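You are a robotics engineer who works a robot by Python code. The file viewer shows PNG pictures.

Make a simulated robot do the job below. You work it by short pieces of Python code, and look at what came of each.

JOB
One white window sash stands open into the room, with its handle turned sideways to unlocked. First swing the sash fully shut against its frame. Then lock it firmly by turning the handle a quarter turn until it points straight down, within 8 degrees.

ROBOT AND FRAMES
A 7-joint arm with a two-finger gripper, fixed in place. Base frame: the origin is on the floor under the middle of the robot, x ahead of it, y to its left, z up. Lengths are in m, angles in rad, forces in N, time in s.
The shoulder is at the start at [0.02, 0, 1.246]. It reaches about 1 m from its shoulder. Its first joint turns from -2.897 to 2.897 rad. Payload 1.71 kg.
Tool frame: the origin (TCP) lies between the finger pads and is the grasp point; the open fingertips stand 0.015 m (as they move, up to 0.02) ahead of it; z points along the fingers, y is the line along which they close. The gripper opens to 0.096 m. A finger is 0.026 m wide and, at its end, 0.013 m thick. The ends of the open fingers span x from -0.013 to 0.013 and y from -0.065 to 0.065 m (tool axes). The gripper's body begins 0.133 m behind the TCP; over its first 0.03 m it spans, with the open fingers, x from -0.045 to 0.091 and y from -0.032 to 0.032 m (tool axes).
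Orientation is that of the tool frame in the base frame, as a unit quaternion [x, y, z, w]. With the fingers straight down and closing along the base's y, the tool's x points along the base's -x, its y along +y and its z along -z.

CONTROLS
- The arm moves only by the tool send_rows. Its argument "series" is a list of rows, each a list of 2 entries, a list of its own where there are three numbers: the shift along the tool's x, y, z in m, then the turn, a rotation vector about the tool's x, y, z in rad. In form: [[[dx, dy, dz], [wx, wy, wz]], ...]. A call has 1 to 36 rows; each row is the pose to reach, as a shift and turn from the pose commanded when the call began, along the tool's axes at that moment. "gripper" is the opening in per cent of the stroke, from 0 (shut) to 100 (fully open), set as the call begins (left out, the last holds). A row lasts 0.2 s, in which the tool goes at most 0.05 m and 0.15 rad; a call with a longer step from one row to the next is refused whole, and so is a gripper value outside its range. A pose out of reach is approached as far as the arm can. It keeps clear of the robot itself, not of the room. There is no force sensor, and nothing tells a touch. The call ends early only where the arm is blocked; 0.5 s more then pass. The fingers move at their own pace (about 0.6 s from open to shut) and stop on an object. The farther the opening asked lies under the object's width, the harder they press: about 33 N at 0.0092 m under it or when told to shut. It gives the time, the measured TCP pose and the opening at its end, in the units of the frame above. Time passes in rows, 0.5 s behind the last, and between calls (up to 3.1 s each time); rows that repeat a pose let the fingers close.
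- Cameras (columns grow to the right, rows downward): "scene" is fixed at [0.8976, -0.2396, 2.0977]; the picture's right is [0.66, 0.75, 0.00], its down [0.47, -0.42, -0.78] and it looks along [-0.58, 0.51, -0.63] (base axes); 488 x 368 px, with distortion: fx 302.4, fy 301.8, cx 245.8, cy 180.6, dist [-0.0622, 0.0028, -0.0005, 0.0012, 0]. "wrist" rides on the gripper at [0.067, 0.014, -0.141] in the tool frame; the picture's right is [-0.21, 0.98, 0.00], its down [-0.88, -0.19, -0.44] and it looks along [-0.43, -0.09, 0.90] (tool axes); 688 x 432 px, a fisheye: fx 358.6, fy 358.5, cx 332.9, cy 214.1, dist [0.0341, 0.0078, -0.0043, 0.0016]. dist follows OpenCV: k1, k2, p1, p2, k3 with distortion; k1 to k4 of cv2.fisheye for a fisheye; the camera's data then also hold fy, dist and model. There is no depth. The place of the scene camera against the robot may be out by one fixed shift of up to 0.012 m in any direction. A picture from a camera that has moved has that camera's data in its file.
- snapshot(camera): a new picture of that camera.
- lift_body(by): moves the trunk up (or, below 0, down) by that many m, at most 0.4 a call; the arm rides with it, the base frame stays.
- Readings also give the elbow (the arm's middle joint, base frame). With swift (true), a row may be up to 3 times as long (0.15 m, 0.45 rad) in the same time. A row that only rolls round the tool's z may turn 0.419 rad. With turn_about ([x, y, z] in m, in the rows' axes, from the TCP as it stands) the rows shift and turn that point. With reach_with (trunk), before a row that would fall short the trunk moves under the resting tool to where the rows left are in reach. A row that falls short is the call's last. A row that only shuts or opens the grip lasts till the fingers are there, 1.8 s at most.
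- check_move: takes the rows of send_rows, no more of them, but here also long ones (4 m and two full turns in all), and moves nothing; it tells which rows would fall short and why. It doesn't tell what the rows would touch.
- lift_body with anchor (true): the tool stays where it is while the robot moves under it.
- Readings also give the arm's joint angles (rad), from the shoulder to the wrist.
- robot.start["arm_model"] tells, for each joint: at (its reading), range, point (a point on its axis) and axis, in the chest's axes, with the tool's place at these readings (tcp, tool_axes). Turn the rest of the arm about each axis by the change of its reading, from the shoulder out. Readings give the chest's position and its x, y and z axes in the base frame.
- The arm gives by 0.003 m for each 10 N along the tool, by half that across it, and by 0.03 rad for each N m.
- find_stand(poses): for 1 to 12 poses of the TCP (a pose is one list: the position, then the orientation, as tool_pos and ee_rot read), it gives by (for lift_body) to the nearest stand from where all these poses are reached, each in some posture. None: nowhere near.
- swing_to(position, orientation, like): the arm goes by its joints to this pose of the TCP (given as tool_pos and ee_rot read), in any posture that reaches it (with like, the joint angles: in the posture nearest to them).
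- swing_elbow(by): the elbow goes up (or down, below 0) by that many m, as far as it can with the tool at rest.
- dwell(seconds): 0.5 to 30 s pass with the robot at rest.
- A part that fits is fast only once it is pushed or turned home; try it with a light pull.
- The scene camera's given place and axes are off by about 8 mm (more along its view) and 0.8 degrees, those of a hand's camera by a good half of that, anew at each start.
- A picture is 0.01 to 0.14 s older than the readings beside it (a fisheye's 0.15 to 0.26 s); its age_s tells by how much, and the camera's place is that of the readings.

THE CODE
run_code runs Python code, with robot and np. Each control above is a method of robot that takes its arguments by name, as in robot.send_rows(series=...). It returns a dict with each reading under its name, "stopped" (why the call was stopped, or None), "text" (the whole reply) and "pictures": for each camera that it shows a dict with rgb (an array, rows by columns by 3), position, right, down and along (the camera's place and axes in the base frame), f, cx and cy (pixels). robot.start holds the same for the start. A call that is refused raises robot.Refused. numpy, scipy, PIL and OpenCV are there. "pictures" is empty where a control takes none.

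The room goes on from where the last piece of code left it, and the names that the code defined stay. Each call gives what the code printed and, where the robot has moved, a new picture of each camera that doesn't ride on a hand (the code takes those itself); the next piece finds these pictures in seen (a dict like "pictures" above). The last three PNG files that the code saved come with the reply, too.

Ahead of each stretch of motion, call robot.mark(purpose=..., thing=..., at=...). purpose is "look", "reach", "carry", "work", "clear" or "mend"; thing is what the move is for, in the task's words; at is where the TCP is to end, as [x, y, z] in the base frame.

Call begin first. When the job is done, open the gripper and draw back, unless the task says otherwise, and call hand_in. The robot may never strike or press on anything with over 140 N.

Request:
begin()

```text
The code runs in /workdir/runs/start0.
time_s: 0.0
tool_pos: [0.57, -0.0071, 1.2483]
ee_rot: [0.0, 1.0, -0.002, 0.0]
grip_width: 0.096
joint angles: [0.056, 0.412, 0.058, 1.527, -0.026, 1.187, 0.009]
elbow: [0.2145, -0.0087, 1.5991]
trunk travel left (down, up): [-0.325, 0.061]
chest position: [0.0198, 0.0, 1.2457]
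chest axes: [[0.9999, 0.0001, -0.0167], [-0.0001, 1.0, 0.0], [0.0167, 0.0, 0.9999]]
at 0 s; pictures: scene
```

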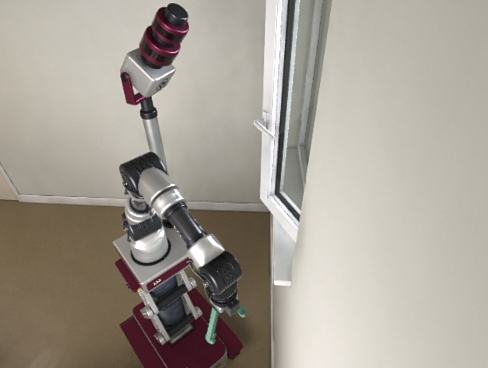

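```python
import numpy as np, cv2
from PIL import Image
print({k:v for k,v in robot.start.items() if k not in('pictures',)})
for k,p in robot.start['pictures'].items():
    print(k,{a:b for a,b in p.items() if a!='rgb'})
s=robot.snapshot(camera='scene'); w=robot.snapshot(camera='wrist')
ps=s['pictures']['scene']; pw=w['pictures']['wrist']
print({a:b for a,b in pw.items() if a!='rgb'})
Image.fromarray(ps['rgb']).resize((1464,1104),Image.LANCZOS).save('s.png')
Image.fromarray(pw['rgb']).resize((1376,864),Image.LANCZOS).save('w.png')
```

```text
{'stopped': None, 'text': 'time_s: 0.0\ntool_pos: [0.57, -0.0071, 1.2483]\nee_rot: [0.0, 1.0, -0.002, 0.0]\ngrip_width: 0.096\njoint angles: [0.056, 0.412, 0.058, 1.527, -0.026, 1.187, 0.009]\nelbow: [0.2145, -0.0087, 1.5991]\ntrunk travel left (down, up): [-0.325, 0.061]\nchest position: [0.0198, 0.0, 1.2457]\nchest axes: [[0.9999, 0.0001, -0.0167], [-0.0001, 1.0, 0.0], [0.0167, 0.0, 0.9999]]', 'time_s': 0.0, 'tool_pos': [0.57, -0.0071, 1.2483], 'ee_rot': [0.0, 1.0, -0.002, 0.0], 'grip_width': 0.096, 'joint angles': [0.056, 0.412, 0.058, 1.527, -0.026, 1.187, 0.009], 'elbow': [0.2145, -0.0087, 1.5991], 'trunk travel left (down, up)': [-0.325, 0.061], 'chest position': [0.0198, 0.0, 1.2457], 'chest axes': [[0.9999, 0.0001, -0.0167], [-0.0001, 1.0, 0.0], [0.0167, 0.0, 0.9999]], 'arm_model': {'at': [0.0555, 0.41242, 0.05829, 1.52664, -0.02618, 1.18717, 0.00803], 'range': [[-2.86234, 2.86234], [-1.46608, 2.05949], [-2.56563, 2.56563], [0.03491, 2.56563], [-2.86234, 2.86234], [-2.00713, 2.00713], [-3.00197, 3.00197]], 'point': [[0.0021, 0.0, -0.1689], [-0.0008, 0.0, 0.0004], [0.0457, -0.0027, 0.1119], [0.1897, -0.0087, 0.3571], [0.3044, -0.0089, 0.3561], [0.5199, -0.0074, 0.2772], [0.5222, -0.0074, 0.2073]], 'axis': [[0.0167, 0.0, -0.9999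], [0.0555, 0.9985, 0.0009], [0.3849, -0.0223, 0.9227], [0.0017, 0.9997, 0.0234], [0.9391, 0.0065, -0.3437], [-0.0073, 1.0, -0.0011], [0.0327, -0.0009, -0.9995]], 'slides': [False, False, False, False, False, False, False], 'tcp': [0.5283, -0.0076, 0.0204], 'tool_axes': [[-0.9995, 0.0007, -0.0327], [0.0008, 1.0, -0.0008], [0.0327, -0.0009, -0.9995]]}}
scene {'position': array([ 0.8976, -0.2396,  2.0977]), 'right': array([0.6609, 0.7505, 0.    ]), 'down': array([ 0.4719, -0.4155, -0.7776]), 'along': array([-0.5836,  0.5139, -0.6287]), 'f': 302.4, 'cx': 245.8, 'cy': 180.6, 'fy': 301.8, 'dist': array([-0.0622,  0.0028, -0.0005,  0.0012,  0.    ]), 'model': 'radial', 'age_s': 0.064}
wrist {'position': array([0.5041, 0.0054, 1.3876]), 'right': array([ 2.074e-01,  9.782e-01, -8.000e-04]), 'down': array([ 0.877 , -0.1856,  0.4432]), 'along': array([ 0.4335, -0.0926, -0.8964]), 'f': 358.6, 'cx': 332.9, 'cy': 214.1, 'fy': 358.5, 'dist': array([ 0.0341,  0.0078, -0.0043,  0.0016]), 'model': 'fisheye', 'age_s': 0.175}
{'position': array([0.5041, 0.0054, 1.3876]), 'right': array([ 2.074e-01,  9.782e-01, -8.000e-04]), 'down': array([ 0.877 , -0.1856,  0.4432]), 'along': array([ 0.4335, -0.0926, -0.8964]), 'f': 358.6, 'cx': 332.9, 'cy': 214.1, 'fy': 358.5, 'dist': array([ 0.0341,  0.0078, -0.0043,  0.0016]), 'model': 'fisheye', 'age_s': 0.175}
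at 0 s; pictures: s.png, w.png
```

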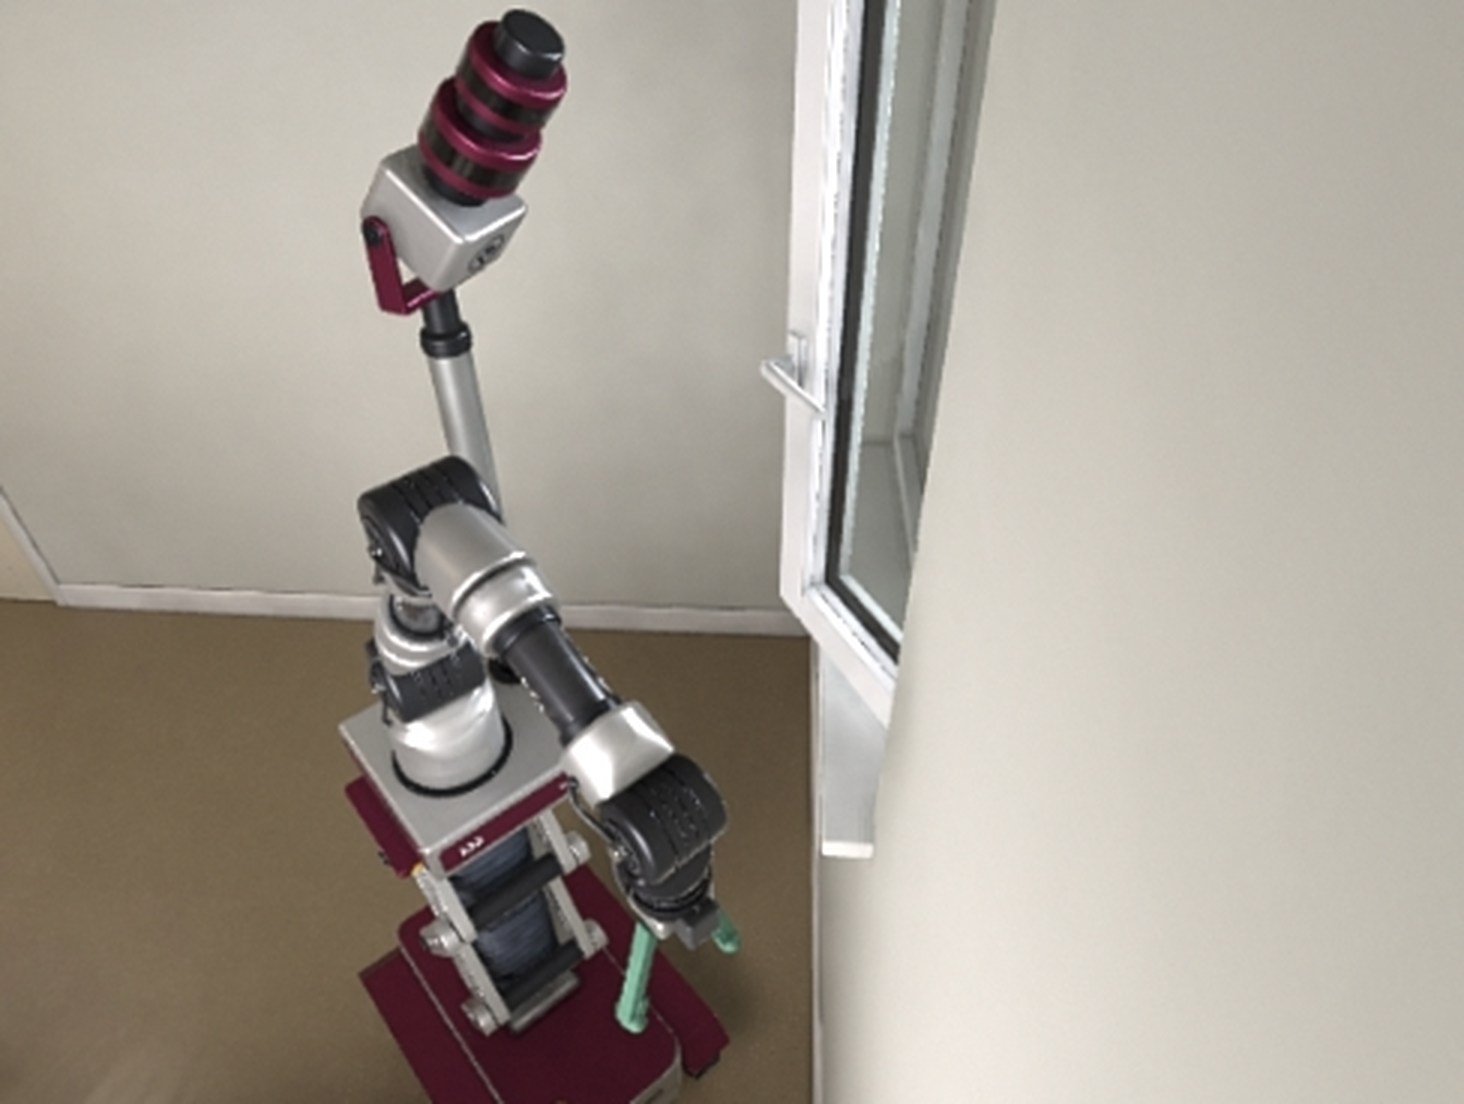

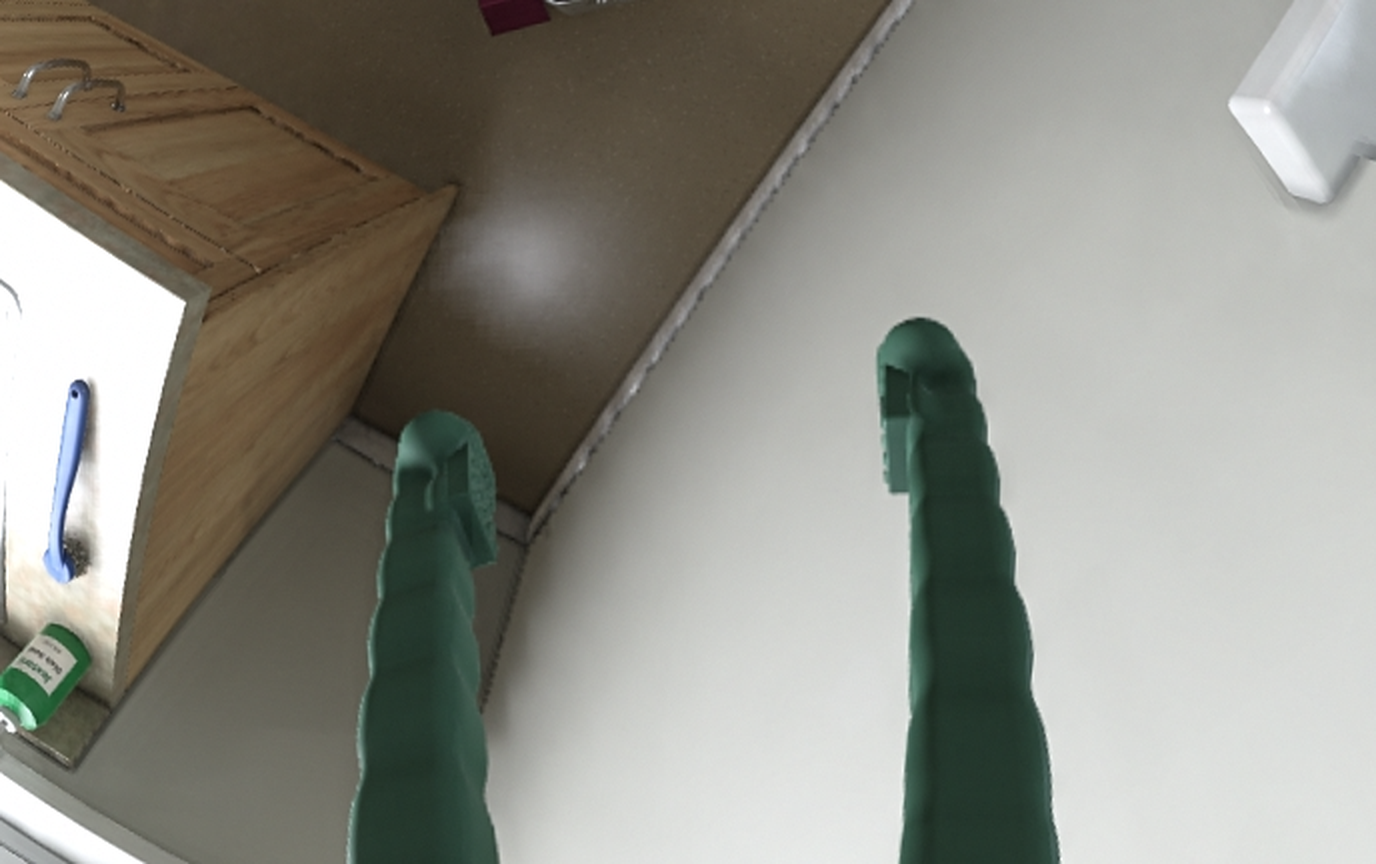

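```python
from scipy.spatial.transform import Rotation as Rot
def Kof(p): return np.array([[p['f'],0,p['cx']],[0,p['fy'],p['cy']],[0,0,1.]])
def Rof(p): return np.stack([p['right'],p['down'],p['along']],1)
def ray(p,u,v):
    a=np.array([[[u,v]]],float)
    if p['model']=='fisheye': n=cv2.fisheye.undistortPoints(a,Kof(p),np.array(p['dist']))[0,0]
    else: n=cv2.undistortPoints(a,Kof(p),np.array(p['dist']))[0,0]
    d=Rof(p)@np.array([n[0],n[1],1]); return np.array(p['position']),d/np.linalg.norm(d)
def proj(p,X):
    X=np.atleast_2d(X).astype(float); c=(X-p['position'])@Rof(p)
    if p['model']=='fisheye': return cv2.fisheye.projectPoints(c[None],np.zeros(3),np.zeros(3),Kof(p),np.array(p['dist']))[0][0]
    return cv2.projectPoints(c,np.zeros(3),np.zeros(3),Kof(p),np.array(p['dist']))[0][:,0]
def hit(p,u,v,n,d):
    o,r=ray(p,u,v); n=np.array(n,float); return o+r*(d-o@n)/(r@n)
def tri(*rs):
    A=np.zeros((3,3));b=np.zeros(3)
    for o,d in rs:
        M=np.eye(3)-np.outer(d,d);A+=M;b+=M@o
    X=np.linalg.solve(A,b); return X,[round(float(np.linalg.norm(np.cross(X-o,d))),4) for o,d in rs]
def crop(p,x0,y0,x1,y1,k,name,grid=10):
    im=np.array(Image.fromarray(p['rgb'][y0:y1,x0:x1]).resize(((x1-x0)*k,(y1-y0)*k),Image.BICUBIC))
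    im=np.ascontiguousarray(im)
    for x in range((x0//grid+1)*grid,x1,grid):
        X=int((x-x0+.5)*k); cv2.line(im,(X,0),(X,10),(255,0,0),1); cv2.putText(im,str(x),(X-12,22),0,0.4,(255,0,0),1)
    for y in range((y0//grid+1)*grid,y1,grid):
        Y=int((y-y0+.5)*k); cv2.line(im,(0,Y),(10,Y),(255,0,0),1); cv2.putText(im,str(y),(12,Y+4),0,0.4,(255,0,0),1)
    Image.fromarray(im).save(name)
np.set_printoptions(precision=4,suppress=True)
for uv in [(810/3,640/3),(812/3,1100/3),(60/3,603/3)]:
    print(hit(ps,*uv,[0,0,1],0))
for uv in [(890/2,0),(530/2,515/2),(700/2,260/2),(360/2,415/2)]:
    print(hit(pw,*uv,[0,0,1],0))
print(tri(ray(ps,823/3,845/3),ray(pw,1268/2,104/2)))
print(tri(ray(ps,823/3,856/3),ray(pw,1229/2,102/2)))
print(tri(ray(ps,873/3,845/3),ray(pw,1330/2,197/2)))
crop(ps,235,80,325,170,11,'a.png')
crop(ps,235,170,345,300,8,'b.png')
crop(ps,235,0,345,110,9,'c.png')
```

```text
[-0.5127  1.3161  0.    ]
[0.4679 0.348  0.    ]
[-2.3678 -0.5435  0.    ]
[0.3905 0.4555 0.    ]
[ 1.3307 -0.4949  0.    ]
[0.8284 0.0042 0.    ]
[ 0.9993 -0.8078  0.    ]
(array([0.5254, 0.2187, 1.175 ]), [0.0026, 0.0026])
(array([0.5265, 0.2192, 1.1527]), [0.0027, 0.0027])
(array([0.5627, 0.2633, 1.1698]), [0.004, 0.004])
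at 0 s; pictures: a.png, b.png, c.png
```

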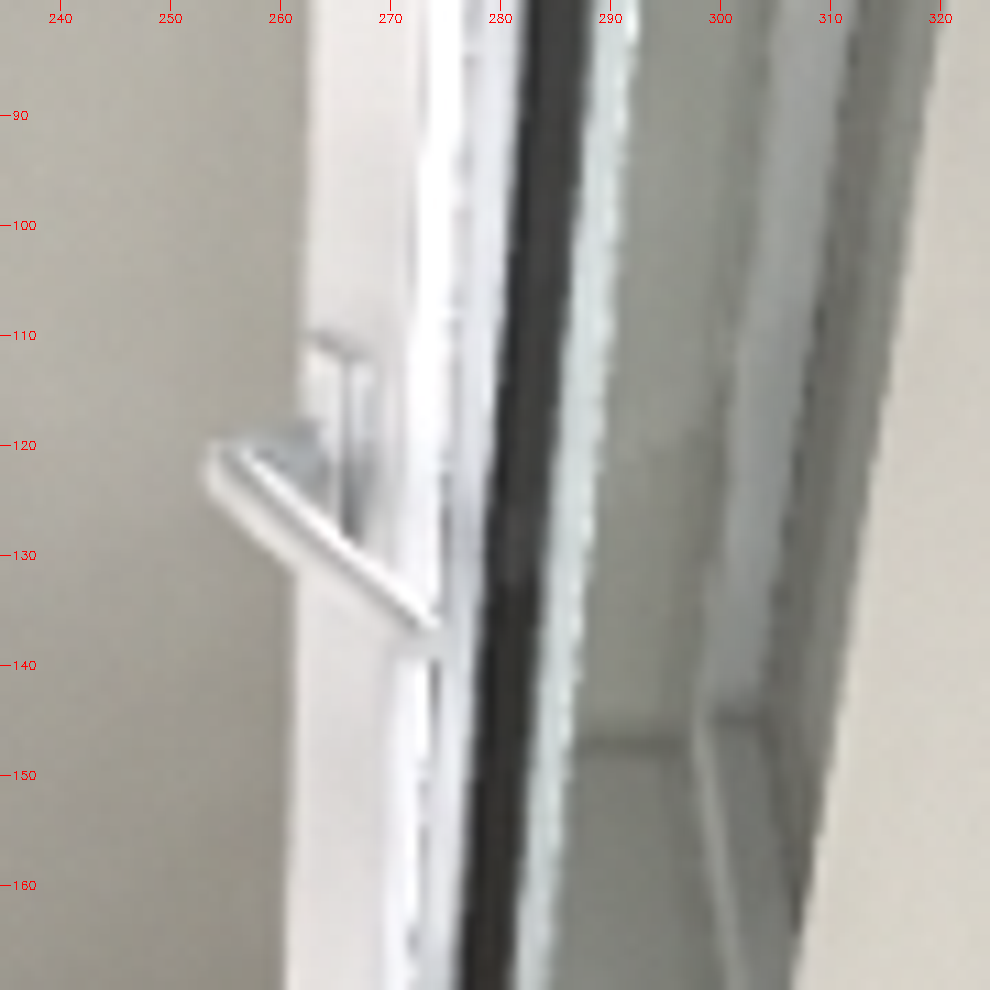

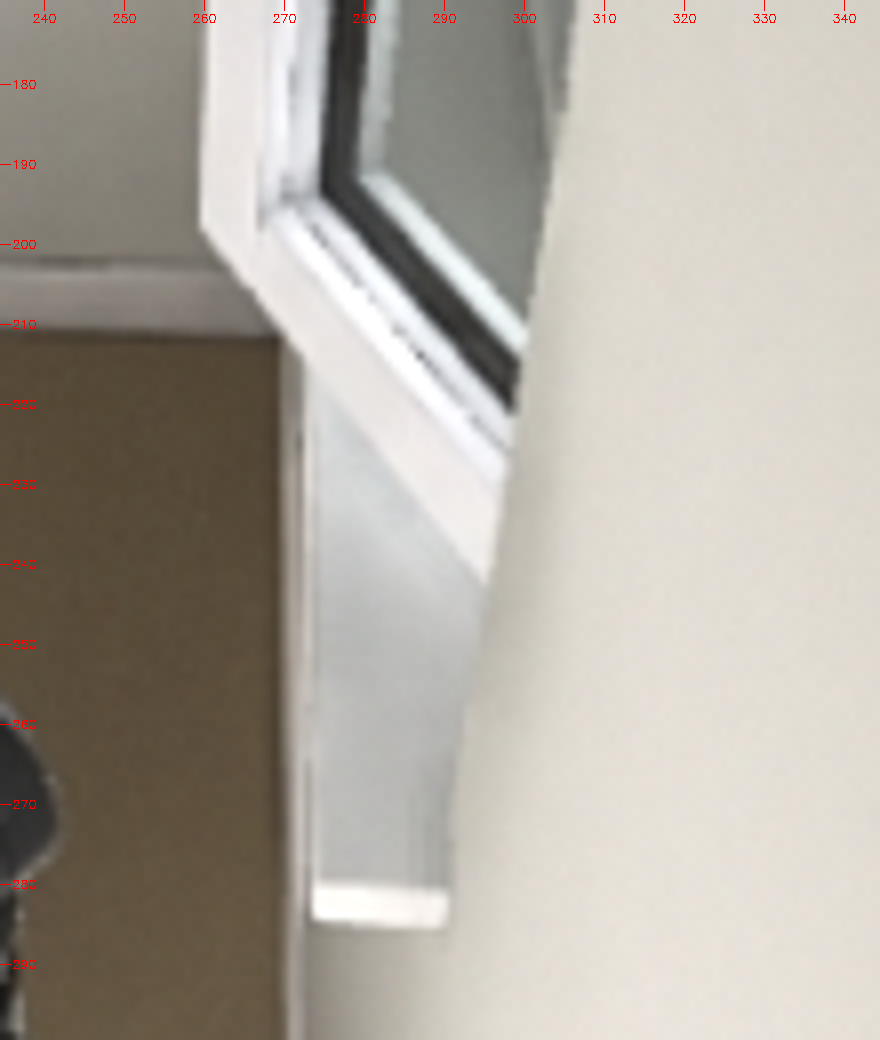

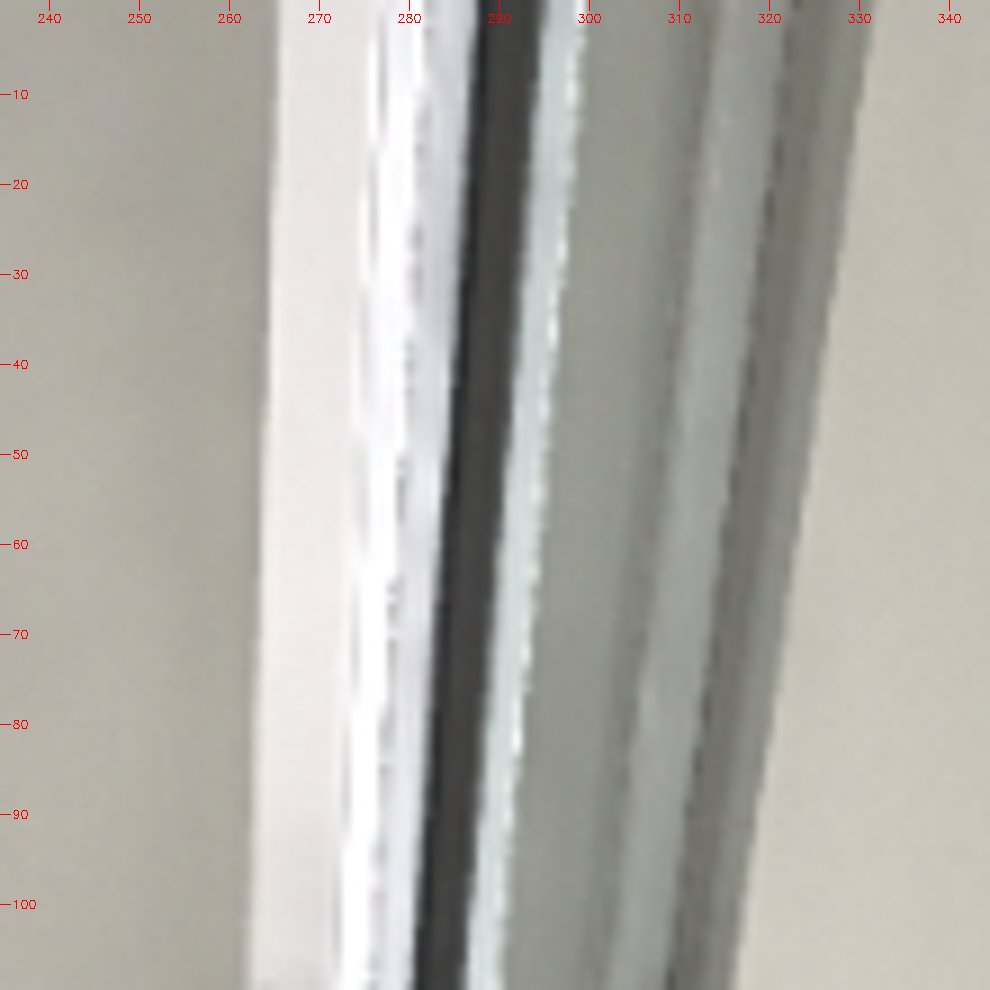

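```python
N=np.array([.7071,.7071,0]);A=np.array([-.7071,.7071,0]);Z=np.array([0,0,1.])
def wf(X): return np.array([X@A,X@N,X[2]])
for z in (1.19,1.21,1.23,1.25):
    c=hit(ps,259.7,198,Z,z); d=hit(ps,295,242.5,Z,z)
    u=(d-c)/np.linalg.norm(d-c); nn=np.array([-u[1],u[0],0])
    print(z,'corner',c,wf(c),'far',wf(d),'ang',np.degrees(np.arctan2(u@N,-u@A)), 'nn',nn)
    r=hit(ps,265.5,120,nn,nn@c-0.005); print('   rose',r,wf(r))
    for off in (0.04,0.05,0.06):
        h0=hit(ps,255,121.5,nn,nn@c-off);h1=hit(ps,274,137.5,nn,nn@c-off)
        print('   ',off,h0,h1,np.linalg.norm(h1-h0))
print('reveal edge',wf(hit(ps,295,242.5,N,.585)),wf(hit(ps,331,0,N,.585)),wf(hit(ps,290.5,280,N,.585)))
print('far sill',wf(hit(ps,287,147,Z,1.175)),wf(hit(ps,297,147.5,Z,1.175)),wf(hit(ps,302,170,Z,1.175)))
```

```text
1.19 corner [0.1887 0.4672 1.19  ] [0.1969 0.4638 1.19  ] far [-0.048   0.6055  1.19  ] ang 30.064403288211885 nn [0.2577 0.9662 0.    ]
   rose [0.2148 0.455  1.5904] [0.1698 0.4737 1.5904]
    0.04 [0.1927 0.4247 1.5861] [0.3202 0.3907 1.5907] 0.13206691153922065
    0.05 [0.208  0.4103 1.5973] [0.3328 0.377  1.6017] 0.12919702759409762
    0.06 [0.2233 0.3958 1.6084] [0.3453 0.3633 1.6128] 0.12632714364897446
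1.21 corner [0.2044 0.4516 1.21  ] [0.1748 0.4638 1.21  ] far [-0.0647  0.6024  1.21  ] ang 30.064403288211885 nn [0.2577 0.9662 0.    ]
   rose [0.23   0.4396 1.6016] [0.1481 0.4735 1.6016]
    0.04 [0.2096 0.4088 1.5984] [0.334  0.3756 1.6029] 0.12890405052082896
    0.05 [0.2249 0.3944 1.6095] [0.3466 0.3619 1.6139] 0.1260341665757059
    0.06 [0.2402 0.3799 1.6206] [0.3591 0.3482 1.6249] 0.1231642826305828
1.23 corner [0.22  0.436 1.23 ] [0.1528 0.4638 1.23  ] far [-0.0813  0.5993  1.23  ] ang 30.064403288211917 nn [0.2577 0.9662 0.    ]
   rose [0.2452 0.4241 1.6129] [0.1265 0.4733 1.6129]
    0.04 [0.2264 0.3929 1.6107] [0.3479 0.3605 1.615 ] 0.12574118950243687
    0.05 [0.2418 0.3785 1.6218] [0.3604 0.3468 1.626 ] 0.12287130555731386
    0.06 [0.2571 0.364  1.6329] [0.373  0.3331 1.637 ] 0.12000142161219073
1.25 corner [0.2356 0.4204 1.25  ] [0.1307 0.4639 1.25  ] far [-0.098   0.5962  1.25  ] ang 30.064403288211896 nn [0.2577 0.9662 0.    ]
   rose [0.2604 0.4086 1.6242] [0.1048 0.4731 1.6242]
    0.04 [0.2433 0.377  1.6229] [0.3617 0.3454 1.6272] 0.12257832848404521
    0.05 [0.2586 0.3625 1.634 ] [0.3742 0.3317 1.6382] 0.11970844453892207
    0.06 [0.274  0.3481 1.6451] [0.3868 0.318  1.6492] 0.11683856059379905
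reveal edge [-0.1586  0.585   1.3228] [-0.1456  0.585   2.0136] [-0.1902  0.585   1.1541]
far sill [0.6508 0.6056 1.175 ] [0.6493 0.6616 1.175 ] [0.4386 0.6725 1.175 ]
at 0 s; pictures: none, as the robot has not moved
```

```python
am=robot.start['arm_model']
q0=np.array(am['at']);rng=np.array(am['range']);PT=np.array(am['point']);AX=np.array(am['axis']);AX/=np.linalg.norm(AX,axis=1)[:,None]
tcp0=np.array(am['tcp']);TA=Rot.from_matrix(np.array(am['tool_axes']).T).as_matrix()
cp=np.array(robot.start['chest position']);CA=np.array(robot.start['chest axes']).T
def fk(q,dz=0):
    R=np.eye(3);t=np.zeros(3);pts=[]
    for i in range(7):
        pts.append(R@PT[i]+t)
        Ri=Rot.from_rotvec(AX[i]*(q[i]-q0[i])).as_matrix()
        t=R@(PT[i]-Ri@PT[i])+t;R=R@Ri
    o=cp+[0,0,dz]
    return CA@(R@tcp0+t)+o,CA@R@TA,np.array(pts)@CA.T+o
print(fk(q0))
def pose_of(r): return np.array(r['tool_pos']),Rot.from_quat(r['ee_rot']).as_matrix()
def rows_from(P0,R0,poses):
    return [[list(map(float,R0.T@(P-P0))),list(map(float,Rot.from_matrix(R0.T@R).as_rotvec()))] for P,R in poses]
def Rz(a): return Rot.from_rotvec([0,0,a]).as_matrix()
def toolR(yaw,cam,pitch=0):
    z=np.array([np.cos(yaw)*np.cos(pitch),np.sin(yaw)*np.cos(pitch),np.sin(pitch)]);left=np.array([-np.sin(yaw),np.cos(yaw),0])
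    x=left*cam; return np.stack([x,np.cross(z,x),z],1)
P0,R0=pose_of(robot.start)
G=np.array([0.29,0.378,1.612]);H=-0.13*A+0.64*N
for cam in (1,-1):
    Rg=toolR(np.radians(75),cam)
    Gc=H+Rz(-np.radians(30))@(G-H);Rc=Rz(-np.radians(30))@Rg
    piv=Gc+0.06*A
    poses=[(G-0.13*Rg[:,2],Rg),(G,Rg),(Gc,Rc),(piv-0.042*A-0.042*Z,Rc@Rz(np.pi/4)),(piv-0.06*Z,Rc@Rz(np.pi/2)),(piv-0.06*Z-0.12*N,Rc@Rz(np.pi/2))]
    print(cam,Gc,wf(Gc))
    print(robot.check_move(series=rows_from(P0,R0,poses))['text'])
    print(robot.find_stand(poses=[list(P)+list(Rot.from_matrix(R).as_quat()) for P,R in poses])['text'])
```

```text
(array([ 0.5484, -0.0075,  1.2573]), array([[-0.9999,  0.0007,  0.016 ],
       [ 0.0006,  1.    , -0.0009],
       [-0.016 , -0.0009, -0.9999]]), array([[ 0.0191,  0.    ,  1.0768],
       [ 0.019 , -0.    ,  1.2461],
       [ 0.0674, -0.0027,  1.3568],
       [ 0.2154, -0.0087,  1.5996],
       [ 0.3301, -0.0089,  1.5967],
       [ 0.5443, -0.0073,  1.5142],
       [ 0.5454, -0.0073,  1.4443]]))
1 [0.3328 0.5029 1.612 ] [0.1203 0.5909 1.612 ]
would fall short: row 3, 4, 5, 6 (row 3: the arm would meet the robot's body; short by 0.055 m and 0.227 rad; another posture of the arm reaches the last pose; with reach_with the robot looks for a place from which the rows are in reach)
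by: None
-1 [0.3328 0.5029 1.612 ] [0.1203 0.5909 1.612 ]
would fall short: row 5 (row 5: the arm would meet the robot's body; short by 0.02 m and 0.384 rad; another posture of the arm reaches the last pose; with reach_with the robot looks for a place from which the rows are in reach)
by: 0.0
at 0 s; pictures: scene
```

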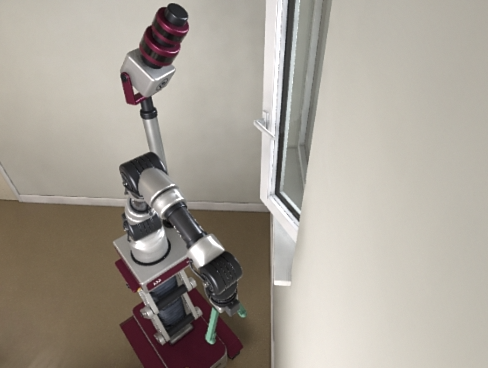

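```python
print(s['text'])
print(robot.check_move(series=[[[0,0,0],[0,0,0]]]))
im=np.ascontiguousarray(np.array(Image.fromarray(ps['rgb']).resize((488*3,368*3),Image.LANCZOS)))
Pm,Rm,pts=fk(q0)
for (P,R),col in (((P0,R0),(255,0,0)),((Pm,Rm),(0,0,255))):
    for sg in (1,-1):
        u,v=proj(ps,P+R@[0,sg*0.056,0.015])[0]; cv2.circle(im,(int(u*3+1),int(v*3+1)),4,col,-1)
for u,v in proj(ps,pts): cv2.circle(im,(int(u*3+1),int(v*3+1)),4,(255,255,0),-1)
Image.fromarray(im).save('s.png')
```

```text
taken
{'stopped': None, 'text': 'every row is in reach', 'every row is in reach': '', 'pictures': {}}
at 0 s; pictures: scene, s.png
```

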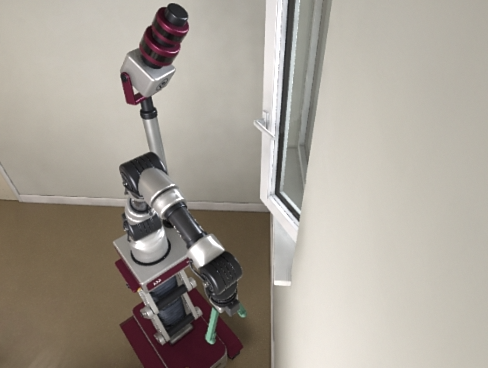

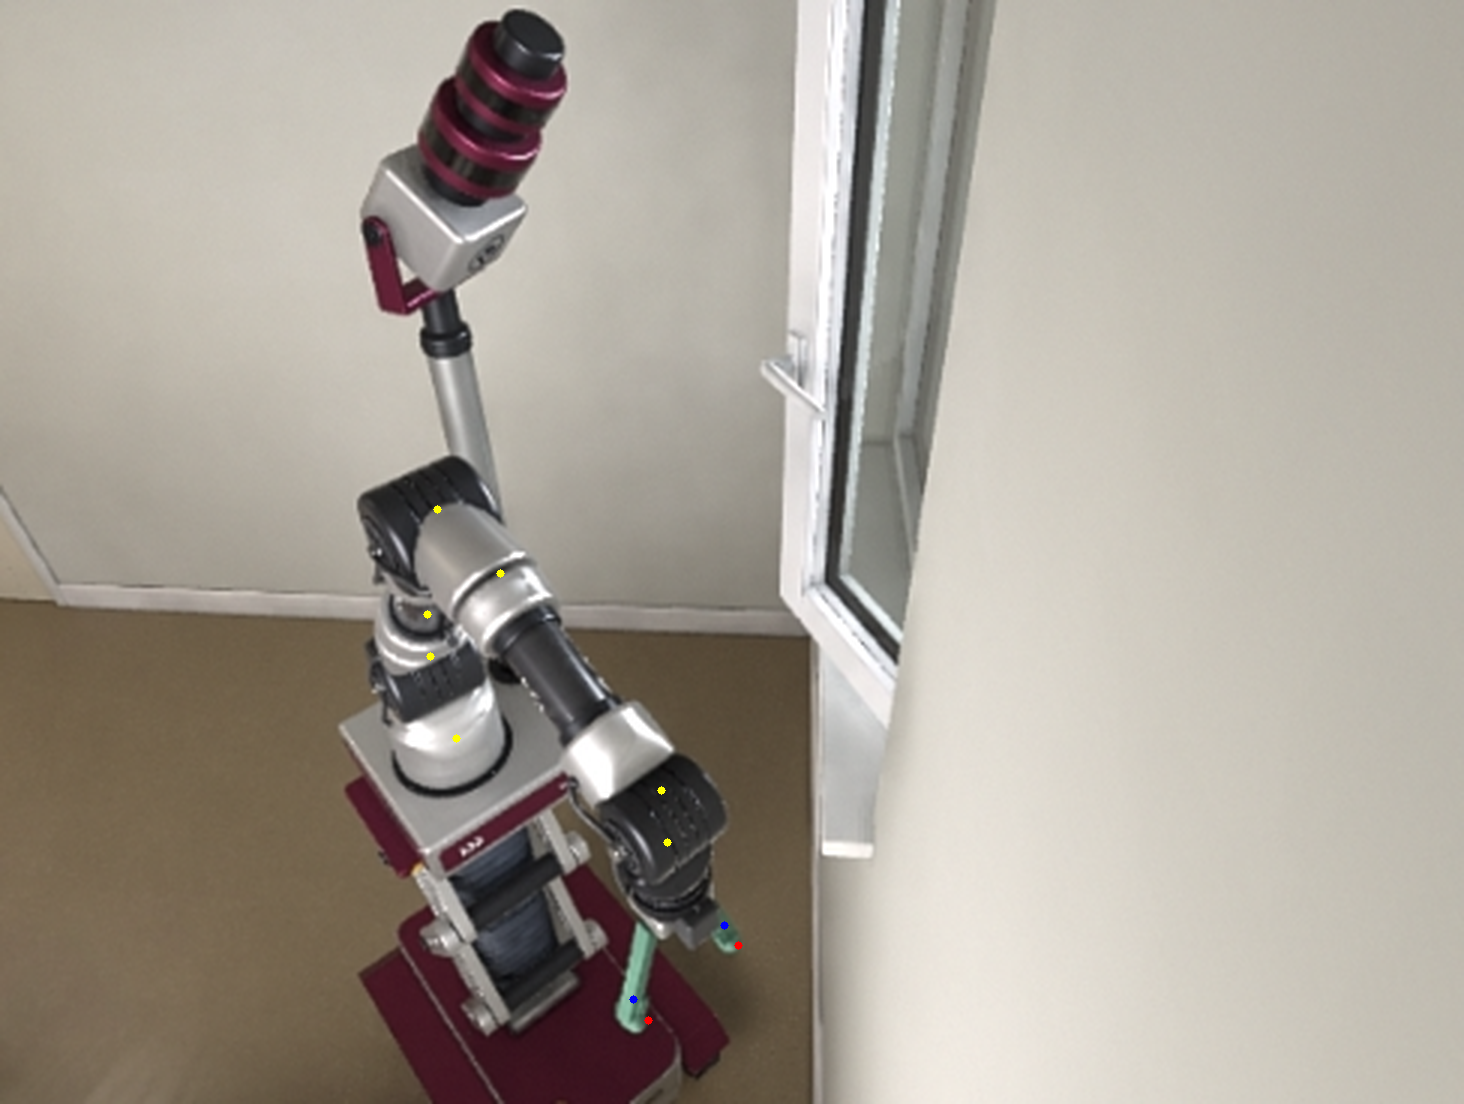

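```python
for nm,uv in dict(top=(176,12),box=(148,72),boxfront=(165,85),pole=(149,113),polebase=(168,220)).items(): print(nm,hit(ps,*uv,[0,1,0],0))
from scipy.optimize import least_squares
dT=Rm.T@(P0-Pm)
def ik(P,R,qi,dz=0,elb=None,wq=0.02):
    def f(q):
        p,r,pts=fk(q,dz)
        e=[(p-P)*10,Rot.from_matrix(r@R.T).as_rotvec()*3,(q-qi)*wq]
        if elb is not None: e.append((pts[3]-elb)*0.3)
        return np.concatenate(e)
    o=least_squares(f,np.clip(qi,rng[:,0]+1e-3,rng[:,1]-1e-3),bounds=(rng[:,0],rng[:,1]))
    p,r,pts=fk(o.x,dz); return o.x,np.linalg.norm(p-P),np.linalg.norm(Rot.from_matrix(r@R.T).as_rotvec()),pts[3]
from scipy.spatial.transform import Slerp
def interp(Pa,Ra,Pb,Rb,n):
    sl=Slerp([0,1],Rot.from_matrix([Ra,Rb])); return [(Pa+(Pb-Pa)*t,sl(t).as_matrix()) for t in np.arange(1,n+1)/n]
for cam in (1,-1):
    Rg=toolR(np.radians(75),cam)
    Gc=H+Rz(-np.radians(30))@(G-H);Rc=Rz(-np.radians(30))@Rg
    piv=Gc+0.06*A
    poses=[(G-0.13*Rg[:,2],Rg),(G,Rg),(Gc,Rc),(piv-0.042*A-0.042*Z,Rc@Rz(np.pi/4)),(piv-0.06*Z,Rc@Rz(np.pi/2)),(piv-0.06*Z-0.12*N,Rc@Rz(np.pi/2))]
    print('cam',cam,np.degrees(np.linalg.norm(Rot.from_matrix(R0.T@Rg).as_rotvec())))
    q=q0.copy();pa=(P0,R0)
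    for i,pb in enumerate(poses):
        for P,R in interp(*pa,*pb,12 if i==0 else 4):
            q,e1,e2,el=ik(P,R,q)
        pa=pb;print(i,q.round(2),round(e1,3),round(e2,3),el.round(2))
```

```text
top [0.4758 0.     2.0208]
box [0.341  0.     1.9006]
boxfront [0.4047 0.     1.8928]
pole [0.3041 0.     1.8005]
polebase [0.2712 0.     1.4369]
cam 1 91.20151883769061
0 [ 0.16 -0.53  0.1   2.22  1.64  1.4  -0.12] 0.0 0.0 [-0.15  0.03  1.61]
1 [ 0.14 -0.4   0.47  2.1   1.84  1.05 -0.19] 0.0 0.0 [-0.1   0.03  1.63]
2 [ 0.56 -0.57  1.17  1.87  2.25  0.28 -0.17] 0.0 0.0 [-0.13  0.14  1.59]
3 [ 0.55 -0.58  1.25  1.96  2.7   0.28  0.19] 0.0 0.0 [-0.14  0.14  1.59]
4 [ 0.56 -0.65  1.32  1.95  2.86  0.25  0.9 ] 0.0 0.0 [-0.16  0.16  1.57]
5 [ 0.1  -0.75  0.97  2.18  2.83  0.18  0.9 ] 0.0 0.0 [-0.23  0.06  1.56]
cam -1 169.38736661907348
0 [-1.69 -0.93 -0.54  2.22 -0.19  0.2  -1.81] 0.0 0.0 [ 0.08 -0.3   1.51]
1 [-1.94 -0.64 -0.75  2.1  -0.19 -0.03 -1.8 ] 0.0 0.0 [ 0.12 -0.19  1.59]
2 [-1.24 -0.07 -0.06  1.87  1.08 -0.46 -2.61] 0.0 0.0 [0.02 0.01 1.65]
3 [-1.3  -0.03 -0.07  1.96  0.94 -0.56 -1.65] 0.0 0.0 [0.03 0.02 1.65]
4 [-1.35  0.03 -0.02  1.94  1.   -0.66 -0.89] 0.0 0.0 [0.03 0.05 1.65]
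5 [-1.43 -0.21  0.11  2.18  1.19 -0.82 -1.01] 0.0 0.0 [ 0.01 -0.05  1.65]
at 0 s; pictures: none, as the robot has not moved
```

```python
crop(ps,100,140,250,300,7,'a.png')
for z in (0.95,1.0,1.05,1.08):
    b=hit(ps,168,222,Z,z);print(z,b, 'armbase',hit(ps,150,250,Z,z), [hit(ps,*uv,Z,z)[:2] for uv in [(113,241),(143,283),(192,256)]])
    print(proj(ps,[[b[0],b[1],zz] for zz in (1.2,1.4,1.5,1.6,1.7,1.8,1.9,2.0)]).round(0).tolist())
```

```text
0.95 [-0.1777  0.1692  0.95  ] armbase [-0.0745  0.0111  0.95  ] [array([-0.2439, -0.1023]), array([ 0.0667, -0.0974]), array([0.0854, 0.1431])]
[[159.0, 185.0], [151.0, 149.0], [146.0, 128.0], [141.0, 105.0], [135.0, 80.0], [129.0, 52.0], [123.0, 21.0], [116.0, -13.0]]
1.0 [-0.1308  0.1514  1.    ] armbase [-0.0321  0.0002  1.    ] [array([-0.1942, -0.1083]), array([ 0.1029, -0.1036]), array([0.1208, 0.1265])]
[[161.0, 192.0], [152.0, 155.0], [147.0, 134.0], [142.0, 111.0], [136.0, 85.0], [130.0, 56.0], [123.0, 24.0], [116.0, -12.0]]
1.05 [-0.084   0.1336  1.05  ] armbase [ 0.0102 -0.0107  1.05  ] [array([-0.1445, -0.1143]), array([ 0.1391, -0.1098]), array([0.1562, 0.1098])]
[[162.0, 199.0], [154.0, 162.0], [149.0, 140.0], [144.0, 116.0], [138.0, 90.0], [131.0, 60.0], [124.0, 27.0], [116.0, -10.0]]
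1.08 [-0.0559  0.1229  1.08  ] armbase [ 0.0356 -0.0173  1.08  ] [array([-0.1146, -0.1179]), array([ 0.1608, -0.1135]), array([0.1774, 0.0998])]
[[163.0, 203.0], [155.0, 166.0], [150.0, 144.0], [144.0, 120.0], [138.0, 93.0], [132.0, 63.0], [124.0, 29.0], [117.0, -9.0]]
at 0 s; pictures: a.png
```

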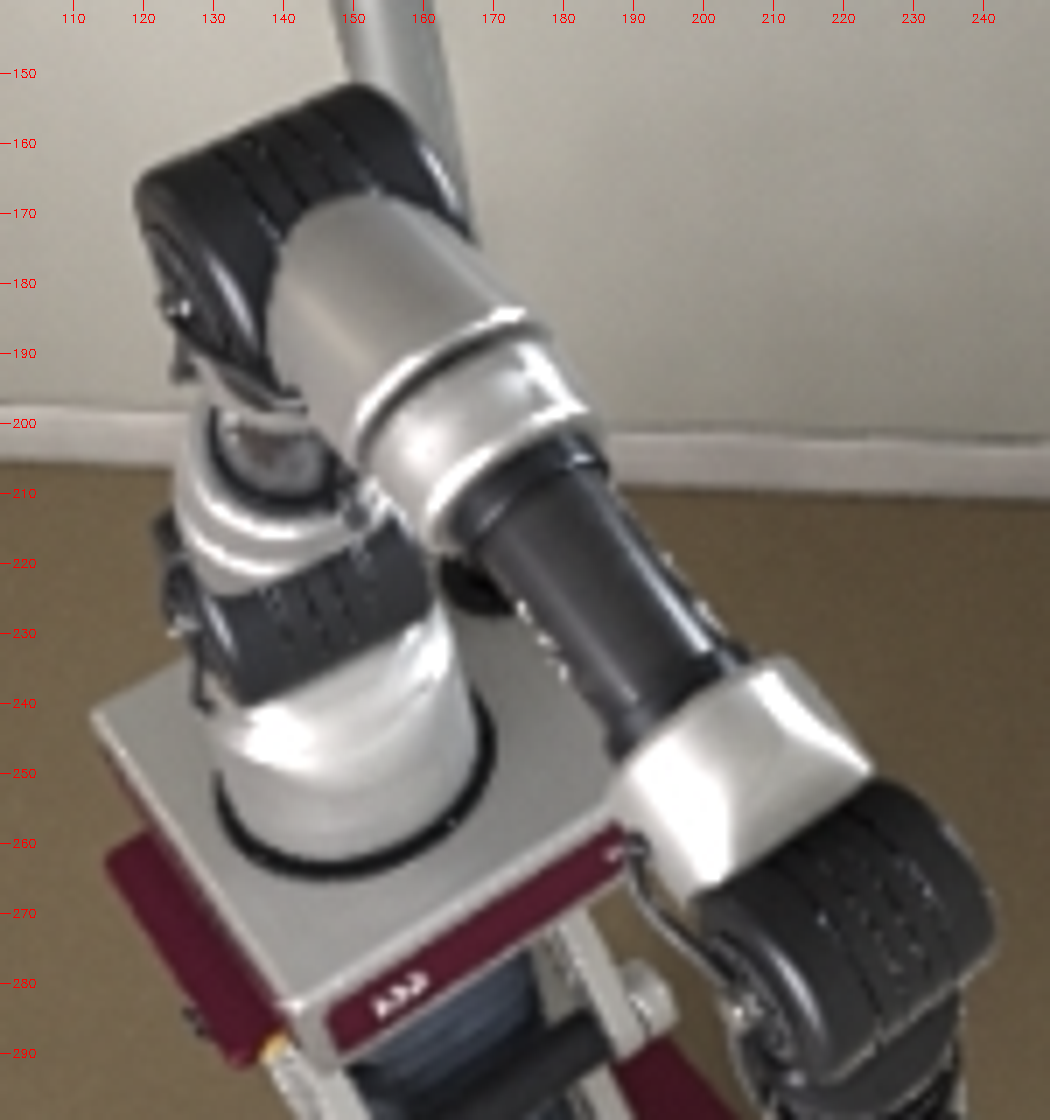

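```python
def segd(a,b,c,d):
    t=np.linspace(0,1,15)[:,None]; return np.min(np.linalg.norm((a+(b-a)*t)[:,None]-(c+(d-c)*t)[None],axis=2))
def mastclr(q,dz=0):
    p,r,pts=fk(q,dz);o=np.array([0,0,dz]);m=9
    for a,b in ((pts[2],pts[3]),(pts[3],pts[4]),(pts[4],pts[5]),(pts[5],p)):
        m=min(m,segd(a,b,o+[-.07,.14,1.1],o+[-.07,.14,1.65])-0.025-0.055,segd(a,b,o+[-.01,.14,1.68],o+[0.03,.14,1.85])-0.08-0.055)
    return m
def keyposes(cam):
    Rg=toolR(np.radians(75),cam)
    Gc=H+Rz(-np.radians(30))@(G-H);Rc=Rz(-np.radians(30))@Rg
    piv=Gc+0.06*A
    return [(G-0.13*Rg[:,2],Rg),(G,Rg),(Gc,Rc),(piv-0.042*A-0.042*Z,Rc@Rz(np.pi/4)),(piv-0.06*Z,Rc@Rz(np.pi/2)),(piv-0.06*Z-0.10*N,Rc@Rz(np.pi/2))]
rs=np.random.default_rng(0)
for cam in (1,-1):
    poses=keyposes(cam);sols=[]
    for k in range(70):
        qi=rs.uniform(rng[:,0],rng[:,1]);qi[3]=2.1
        q,e1,e2,el=ik(*poses[0],qi,wq=0.002)
        if e1<0.002 and e2<0.01 and mastclr(q)>0.03 and all(np.abs(q-x).max()>0.45 for x in sols): sols.append(q)
    sols.sort(key=lambda q:np.linalg.norm(q-q0))
    print('cam',cam)
    for q in sols[:10]:
        qs=q.copy();pa=poses[0];mc=9;ee=0;mg=9
        for pb in poses[1:]:
            for P,R in interp(*pa,*pb,3):
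                q,e1,e2,el=ik(P,R,q);mc=min(mc,mastclr(q));ee=max(ee,e2);mg=min(mg,np.min(np.minimum(q-rng[:,0],rng[:,1]-q)))
            pa=pb
        print(qs.round(2),fk(qs)[2][3].round(2),'d',np.linalg.norm(qs-q0).round(2),'->',q.round(2),el.round(2),'clr',round(mc,3),'err',round(ee,3),'margin',round(mg,2))
```

```text
cam 1
[-1.4  -0.8  -0.53  2.22  0.97  0.33  0.24] [-0.01 -0.27  1.55] d 2.49 -> [ 0.17 -0.72  1.02  2.15  2.84  0.2   0.9 ] [-0.22  0.08  1.56] clr -0.08 err 0.0 margin 0.0
[-2.28 -1.21 -0.41  2.22  1.73 -0.76 -0.76] [ 0.27 -0.27  1.42] d 4.04 -> [-2.59 -0.31 -0.86  2.15  1.13 -1.09  1.98] [ 0.12 -0.03  1.64] clr -0.087 err 0.002 margin 0.0
[-0.25 -0.53 -0.11  2.22 -1.57 -1.16  3.  ] [-0.15 -0.05  1.61] d 4.28 -> [ 0.01 -0.56  1.03  2.15  0.63 -0.24  3.  ] [-0.18  0.03  1.6 ] clr -0.096 err 0.0 margin 0.0
[-1.71 -0.94 -0.54  2.22  2.86 -0.21 -1.72] [ 0.08 -0.3   1.51] d 4.37 -> [ 0.17 -0.72  1.02  2.15  2.84  0.2   0.9 ] [-0.22  0.08  1.56] clr -0.08 err 0.001 margin 0.0
[-2.64 -1.33 -0.26  2.22 -1.57  1.18  2.42] [ 0.36 -0.17  1.38] d 4.37 -> [-2.86  0.74 -2.    2.02  0.8  -0.05  3.  ] [-0.22  0.11  1.55] clr -0.068 err 0.209 margin 0.0
[-1.33 -0.77 -0.52  2.22 -2.05 -0.39 -3.  ] [-0.02 -0.25  1.56] d 4.45 -> [-2.31 -0.23 -0.67  2.15 -2.    0.99 -1.1 ] [ 0.08 -0.03  1.64] clr -0.071 err 0.0 margin 0.0
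[-2.7  -1.34 -0.23  2.22  1.55 -1.25 -0.72] [ 0.37 -0.16  1.37] d 4.49 -> [-2.59 -0.31 -0.86  2.15  1.13 -1.09  1.98] [ 0.12 -0.03  1.64] clr -0.087 err 0.002 margin 0.0
[-1.61 -0.89 -0.54  2.22 -2.86 -0.21 -2.26] [ 0.05 -0.29  1.52] d 4.52 -> [-1.82 -0.18 -0.27  2.15 -1.99  0.87 -1.03] [ 0.04 -0.03  1.65] clr -0.066 err 0.0 margin 0.0
cam -1
[-0.5  -0.56 -0.24  2.22 -1.63 -1.   -0.12] [-0.14 -0.1   1.61] d 3.03 -> [ 0.07 -0.61  1.03  2.15  0.38 -0.2   0.14] [-0.19  0.05  1.59] clr -0.087 err 0.0 margin 0.37
[-1.77 -0.97 -0.53  2.22 -0.59  0.24 -1.43] [ 0.1 -0.3  1.5] d 3.06 -> [-1.19 -0.18  0.27  2.15  1.15 -0.75 -0.96] [-0.   -0.03  1.65] clr -0.075 err 0.0 margin 0.37
[-2.03 -1.1  -0.49  2.22 -1.2   0.48 -0.89] [ 0.19 -0.3   1.46] d 3.18 -> [-2.59 -0.31 -0.86  2.15 -2.02  1.09  1.98] [ 0.12 -0.03  1.64] clr -0.087 err 0.002 margin 0.0
[-0.25 -0.53 -0.12  2.22  1.57  1.15  3.  ] [-0.15 -0.05  1.61] d 3.61 -> [-1.62 -0.31 -0.57  2.25  2.86  0.46  3.  ] [ 0.04 -0.09  1.64] clr -0.096 err 0.461 margin 0.0
[-1.33 -0.77 -0.52  2.22  1.09  0.39 -3.  ] [-0.02 -0.25  1.56] d 3.88 -> [-2.31 -0.23 -0.67  2.15  1.14 -0.99 -1.1 ] [ 0.08 -0.03  1.64] clr -0.071 err 0.0 margin 0.0
[-2.83 -1.37 -0.17  2.22 -1.64  1.39 -0.72] [ 0.39 -0.11  1.36] d 3.9 -> [-2.59 -0.31 -0.86  2.15 -2.02  1.09  1.98] [ 0.12 -0.03  1.64] clr -0.087 err 0.002 margin 0.0
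[-1.61 -0.89 -0.54  2.22 -2.86 -0.21  0.88] [ 0.05 -0.29  1.52] d 4.01 -> [-1.82 -0.18 -0.27  2.15 -1.99  0.87  2.11] [ 0.04 -0.03  1.65] clr -0.066 err 0.0 margin 0.0
[-1.89 -1.03 -0.52  2.22  2.19 -0.33  2.04] [ 0.14 -0.31  1.48] d 4.24 -> [-1.62 -0.31 -0.57  2.25  2.86  0.46  3.  ] [ 0.04 -0.09  1.64] clr -0.094 err 0.461 margin 0.0
[-2.86 -1.38 -0.16  2.22  1.49 -1.43  2.41] [ 0.39 -0.1   1.36] d 5.21 -> [-1.62 -0.31 -0.57  2.25  2.86  0.46  3.  ] [ 0.04 -0.09  1.64] clr -0.094 err 0.461 margin 0.0
at 0 s; pictures: none, as the robot has not moved
```

```python
def seq(cam,dz=0,r=0.06,pitch=0,Gx=None,Hx=None,ang=30):
    Gx=G if Gx is None else Gx;Hx=H if Hx is None else Hx
    Rg=toolR(np.radians(45+ang),cam,pitch);out=[(Gx-0.13*Rg[:,2],Rg),(Gx,Rg)]
    for t in (1/3,2/3,1):
        M=Rz(-np.radians(ang)*t);out.append((Hx+M@(Gx-Hx),M@Rg))
    Gc,Rc=out[-1];piv=Gc+r*A
    for t in (.25,.5,.75,1):
        M=Rot.from_rotvec(N*np.pi/2*t).as_matrix();out.append((piv+M@(Gc-piv),M@Rc))
    out.append((out[-1][0]-0.08*out[-1][1][:,2],out[-1][1]))
    return [(P-[0,0,dz],R) for P,R in out]
for cam in (1,-1):
    for dz in (0.06,0,-0.08,-0.16,-0.24):
        print(cam,dz,robot.check_move(series=rows_from(P0,R0,seq(cam,dz)))['text'])
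```

```text
1 0.06 every row is in reach
1 0 would fall short: row 4, 5, 6, 7, 8, 9, 10 (row 4: the arm would meet the robot's body; short by 0.011 m and 0.035 rad; another posture of the arm reaches the last pose; with reach_with the robot looks for a place from which the rows are in reach)
1 -0.08 would fall short: row 4, 5, 6, 7 (row 4: the arm would meet the robot's body; short by 0.011 m and 0.035 rad; the last pose is in reach with the trunk moved by 0.05 m; with reach_with the robot looks for a place from which the rows are in reach)
1 -0.16 would fall short: row 4, 5, 6, 7, 8, 9, 10 (row 4: the arm would meet the robot's body; short by 0.033 m and 0.14 rad; no clear posture reaches the last pose from here; it does with the tool turned by [0.192, -0.192, 0.0] rad about the base axes; with reach_with the robot looks for a place from which the rows are in reach)
1 -0.24 would fall short: row 4, 5, 6, 7, 8, 9, 10 (row 4: the arm would meet the robot's body; short by 0.045 m and 0.192 rad; no clear posture reaches the last pose from here; it does with the tool turned by [0.0, 0.0, 0.524] rad about the base axes; with reach_with the robot looks for a place from which the rows are in reach)
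-1 0.06 would fall short: row 10 (row 10: the arm would meet the robot's body; short by 0.07 m and 0.0 rad; another posture of the arm reaches the last pose; with reach_with the robot looks for a place from which the rows are in reach)
-1 0 would fall short: row 9 (row 9: the arm would meet the robot's body; short by 0.008 m and 0.14 rad; another posture of the arm reaches the last pose; with reach_with the robot looks for a place from which the rows are in reach)
-1 -0.08 every row is in reach
-1 -0.16 would fall short: row 8 (row 8: the arm would meet the robot's body; short by 0.003 m and 0.052 rad; the last pose is in reach with the trunk moved by 0.05 m; with reach_with the robot looks for a place from which the rows are in reach)
-1 -0.24 would fall short: row 4, 5, 6, 7, 8, 9, 10 (row 4: the arm would meet the robot's body; short by 0.011 m and 0.035 rad; no clear posture reaches the last pose from here; it does with the tool turned by [0.14, -0.122, -0.192] rad about the base axes; with reach_with the robot looks for a place from which the rows are in reach)
at 0 s; pictures: scene
```

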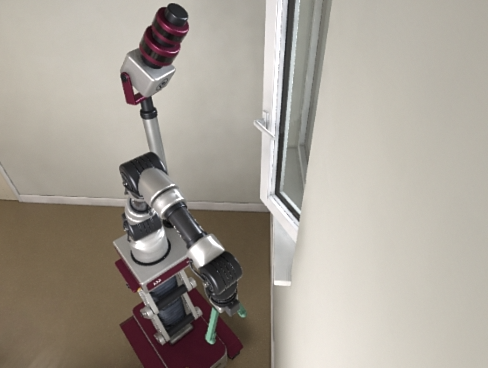

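```python
def seq(cam,dz=0,r=0.06,lean=0,Gx=None,Hx=None,ang=30):
    Gx=G if Gx is None else Gx;Hx=H if Hx is None else Hx
    Rg=toolR(np.radians(45+ang+lean),cam);out=[(Gx-0.13*Rg[:,2],Rg),(Gx,Rg)]
    for t in (1/3,2/3,1):
        M=Rz(-np.radians(ang)*t);out.append((Hx+M@(Gx-Hx),M@Rg))
    Gc,Rc=out[-1];piv=Gc+r*A
    for t in (.25,.5,.75,1):
        M=Rot.from_rotvec(N*np.pi/2*t).as_matrix();out.append((piv+M@(Gc-piv),M@Rc))
    out.append((out[-1][0]-0.08*out[-1][1][:,2],out[-1][1]))
    return [(P-[0,0,dz],R) for P,R in out]
import re
Gs=[np.array([0.255,0.408,1.59]),G,np.array([0.315,0.352,1.63])]
for cam in (1,-1):
    for dz in (0.06,0):
        for lean in (0,12,22):
            res=[]
            for g in Gs:
                t=robot.check_move(series=rows_from(P0,R0,seq(cam,dz,lean=lean,Gx=g)))['text']
                res.append('ok' if t.startswith('every') else t[18:85])
            print(cam,dz,lean,res)
```

```text
1 0.06 0 ["row 4, 5, 6, 7, 8, 9, 10 (row 4: the arm would meet the robot's bod", 'ok', 'ok']
1 0.06 12 ['ok', 'ok', 'ok']
1 0.06 22 ['ok', 'ok', 'ok']
1 0 0 ["row 4, 5, 6, 7, 8, 9, 10 (row 4: the arm would meet the robot's bod", "row 4, 5, 6, 7, 8, 9, 10 (row 4: the arm would meet the robot's bod", 'ok']
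1 0 12 ['ok', 'ok', 'ok']
1 0 22 ['ok', 'ok', 'ok']
-1 0.06 0 ['row 1, 10 (row 1: joint 4 at its end (1 is at the shoulder); short ', "row 10 (row 10: the arm would meet the robot's body; short by 0.07 ", 'ok']
-1 0.06 12 ['ok', 'ok', "row 9 (row 9: the arm would meet the robot's body; short by 0.006 m"]
-1 0.06 22 ['row 1, 3, 8, 9, 10 (row 1: joint 6 at its end (1 is at the shoulder', 'row 1, 2, 3, 8, 9, 10 (row 1: joint 6 at its end (1 is at the shoul', 'row 1, 2, 3, 8, 9, 10 (row 1: joint 6 at its end (1 is at the shoul']
-1 0 0 ["row 10 (row 10: the arm would meet the robot's body; short by 0.066", "row 9 (row 9: the arm would meet the robot's body; short by 0.008 m", 'ok']
-1 0 12 ["row 10 (row 10: the arm would meet the robot's body; short by 0.066", 'ok', 'ok']
-1 0 22 ['row 1, 2, 3, 8, 9, 10 (row 1: joint 6 at its end (1 is at the shoul', 'row 1, 2, 3 (row 1: joint 6 at its end (1 is at the shoulder); shor', 'row 1, 2, 3 (row 1: joint 6 at its end (1 is at the shoulder); shor']
at 0 s; pictures: scene
```

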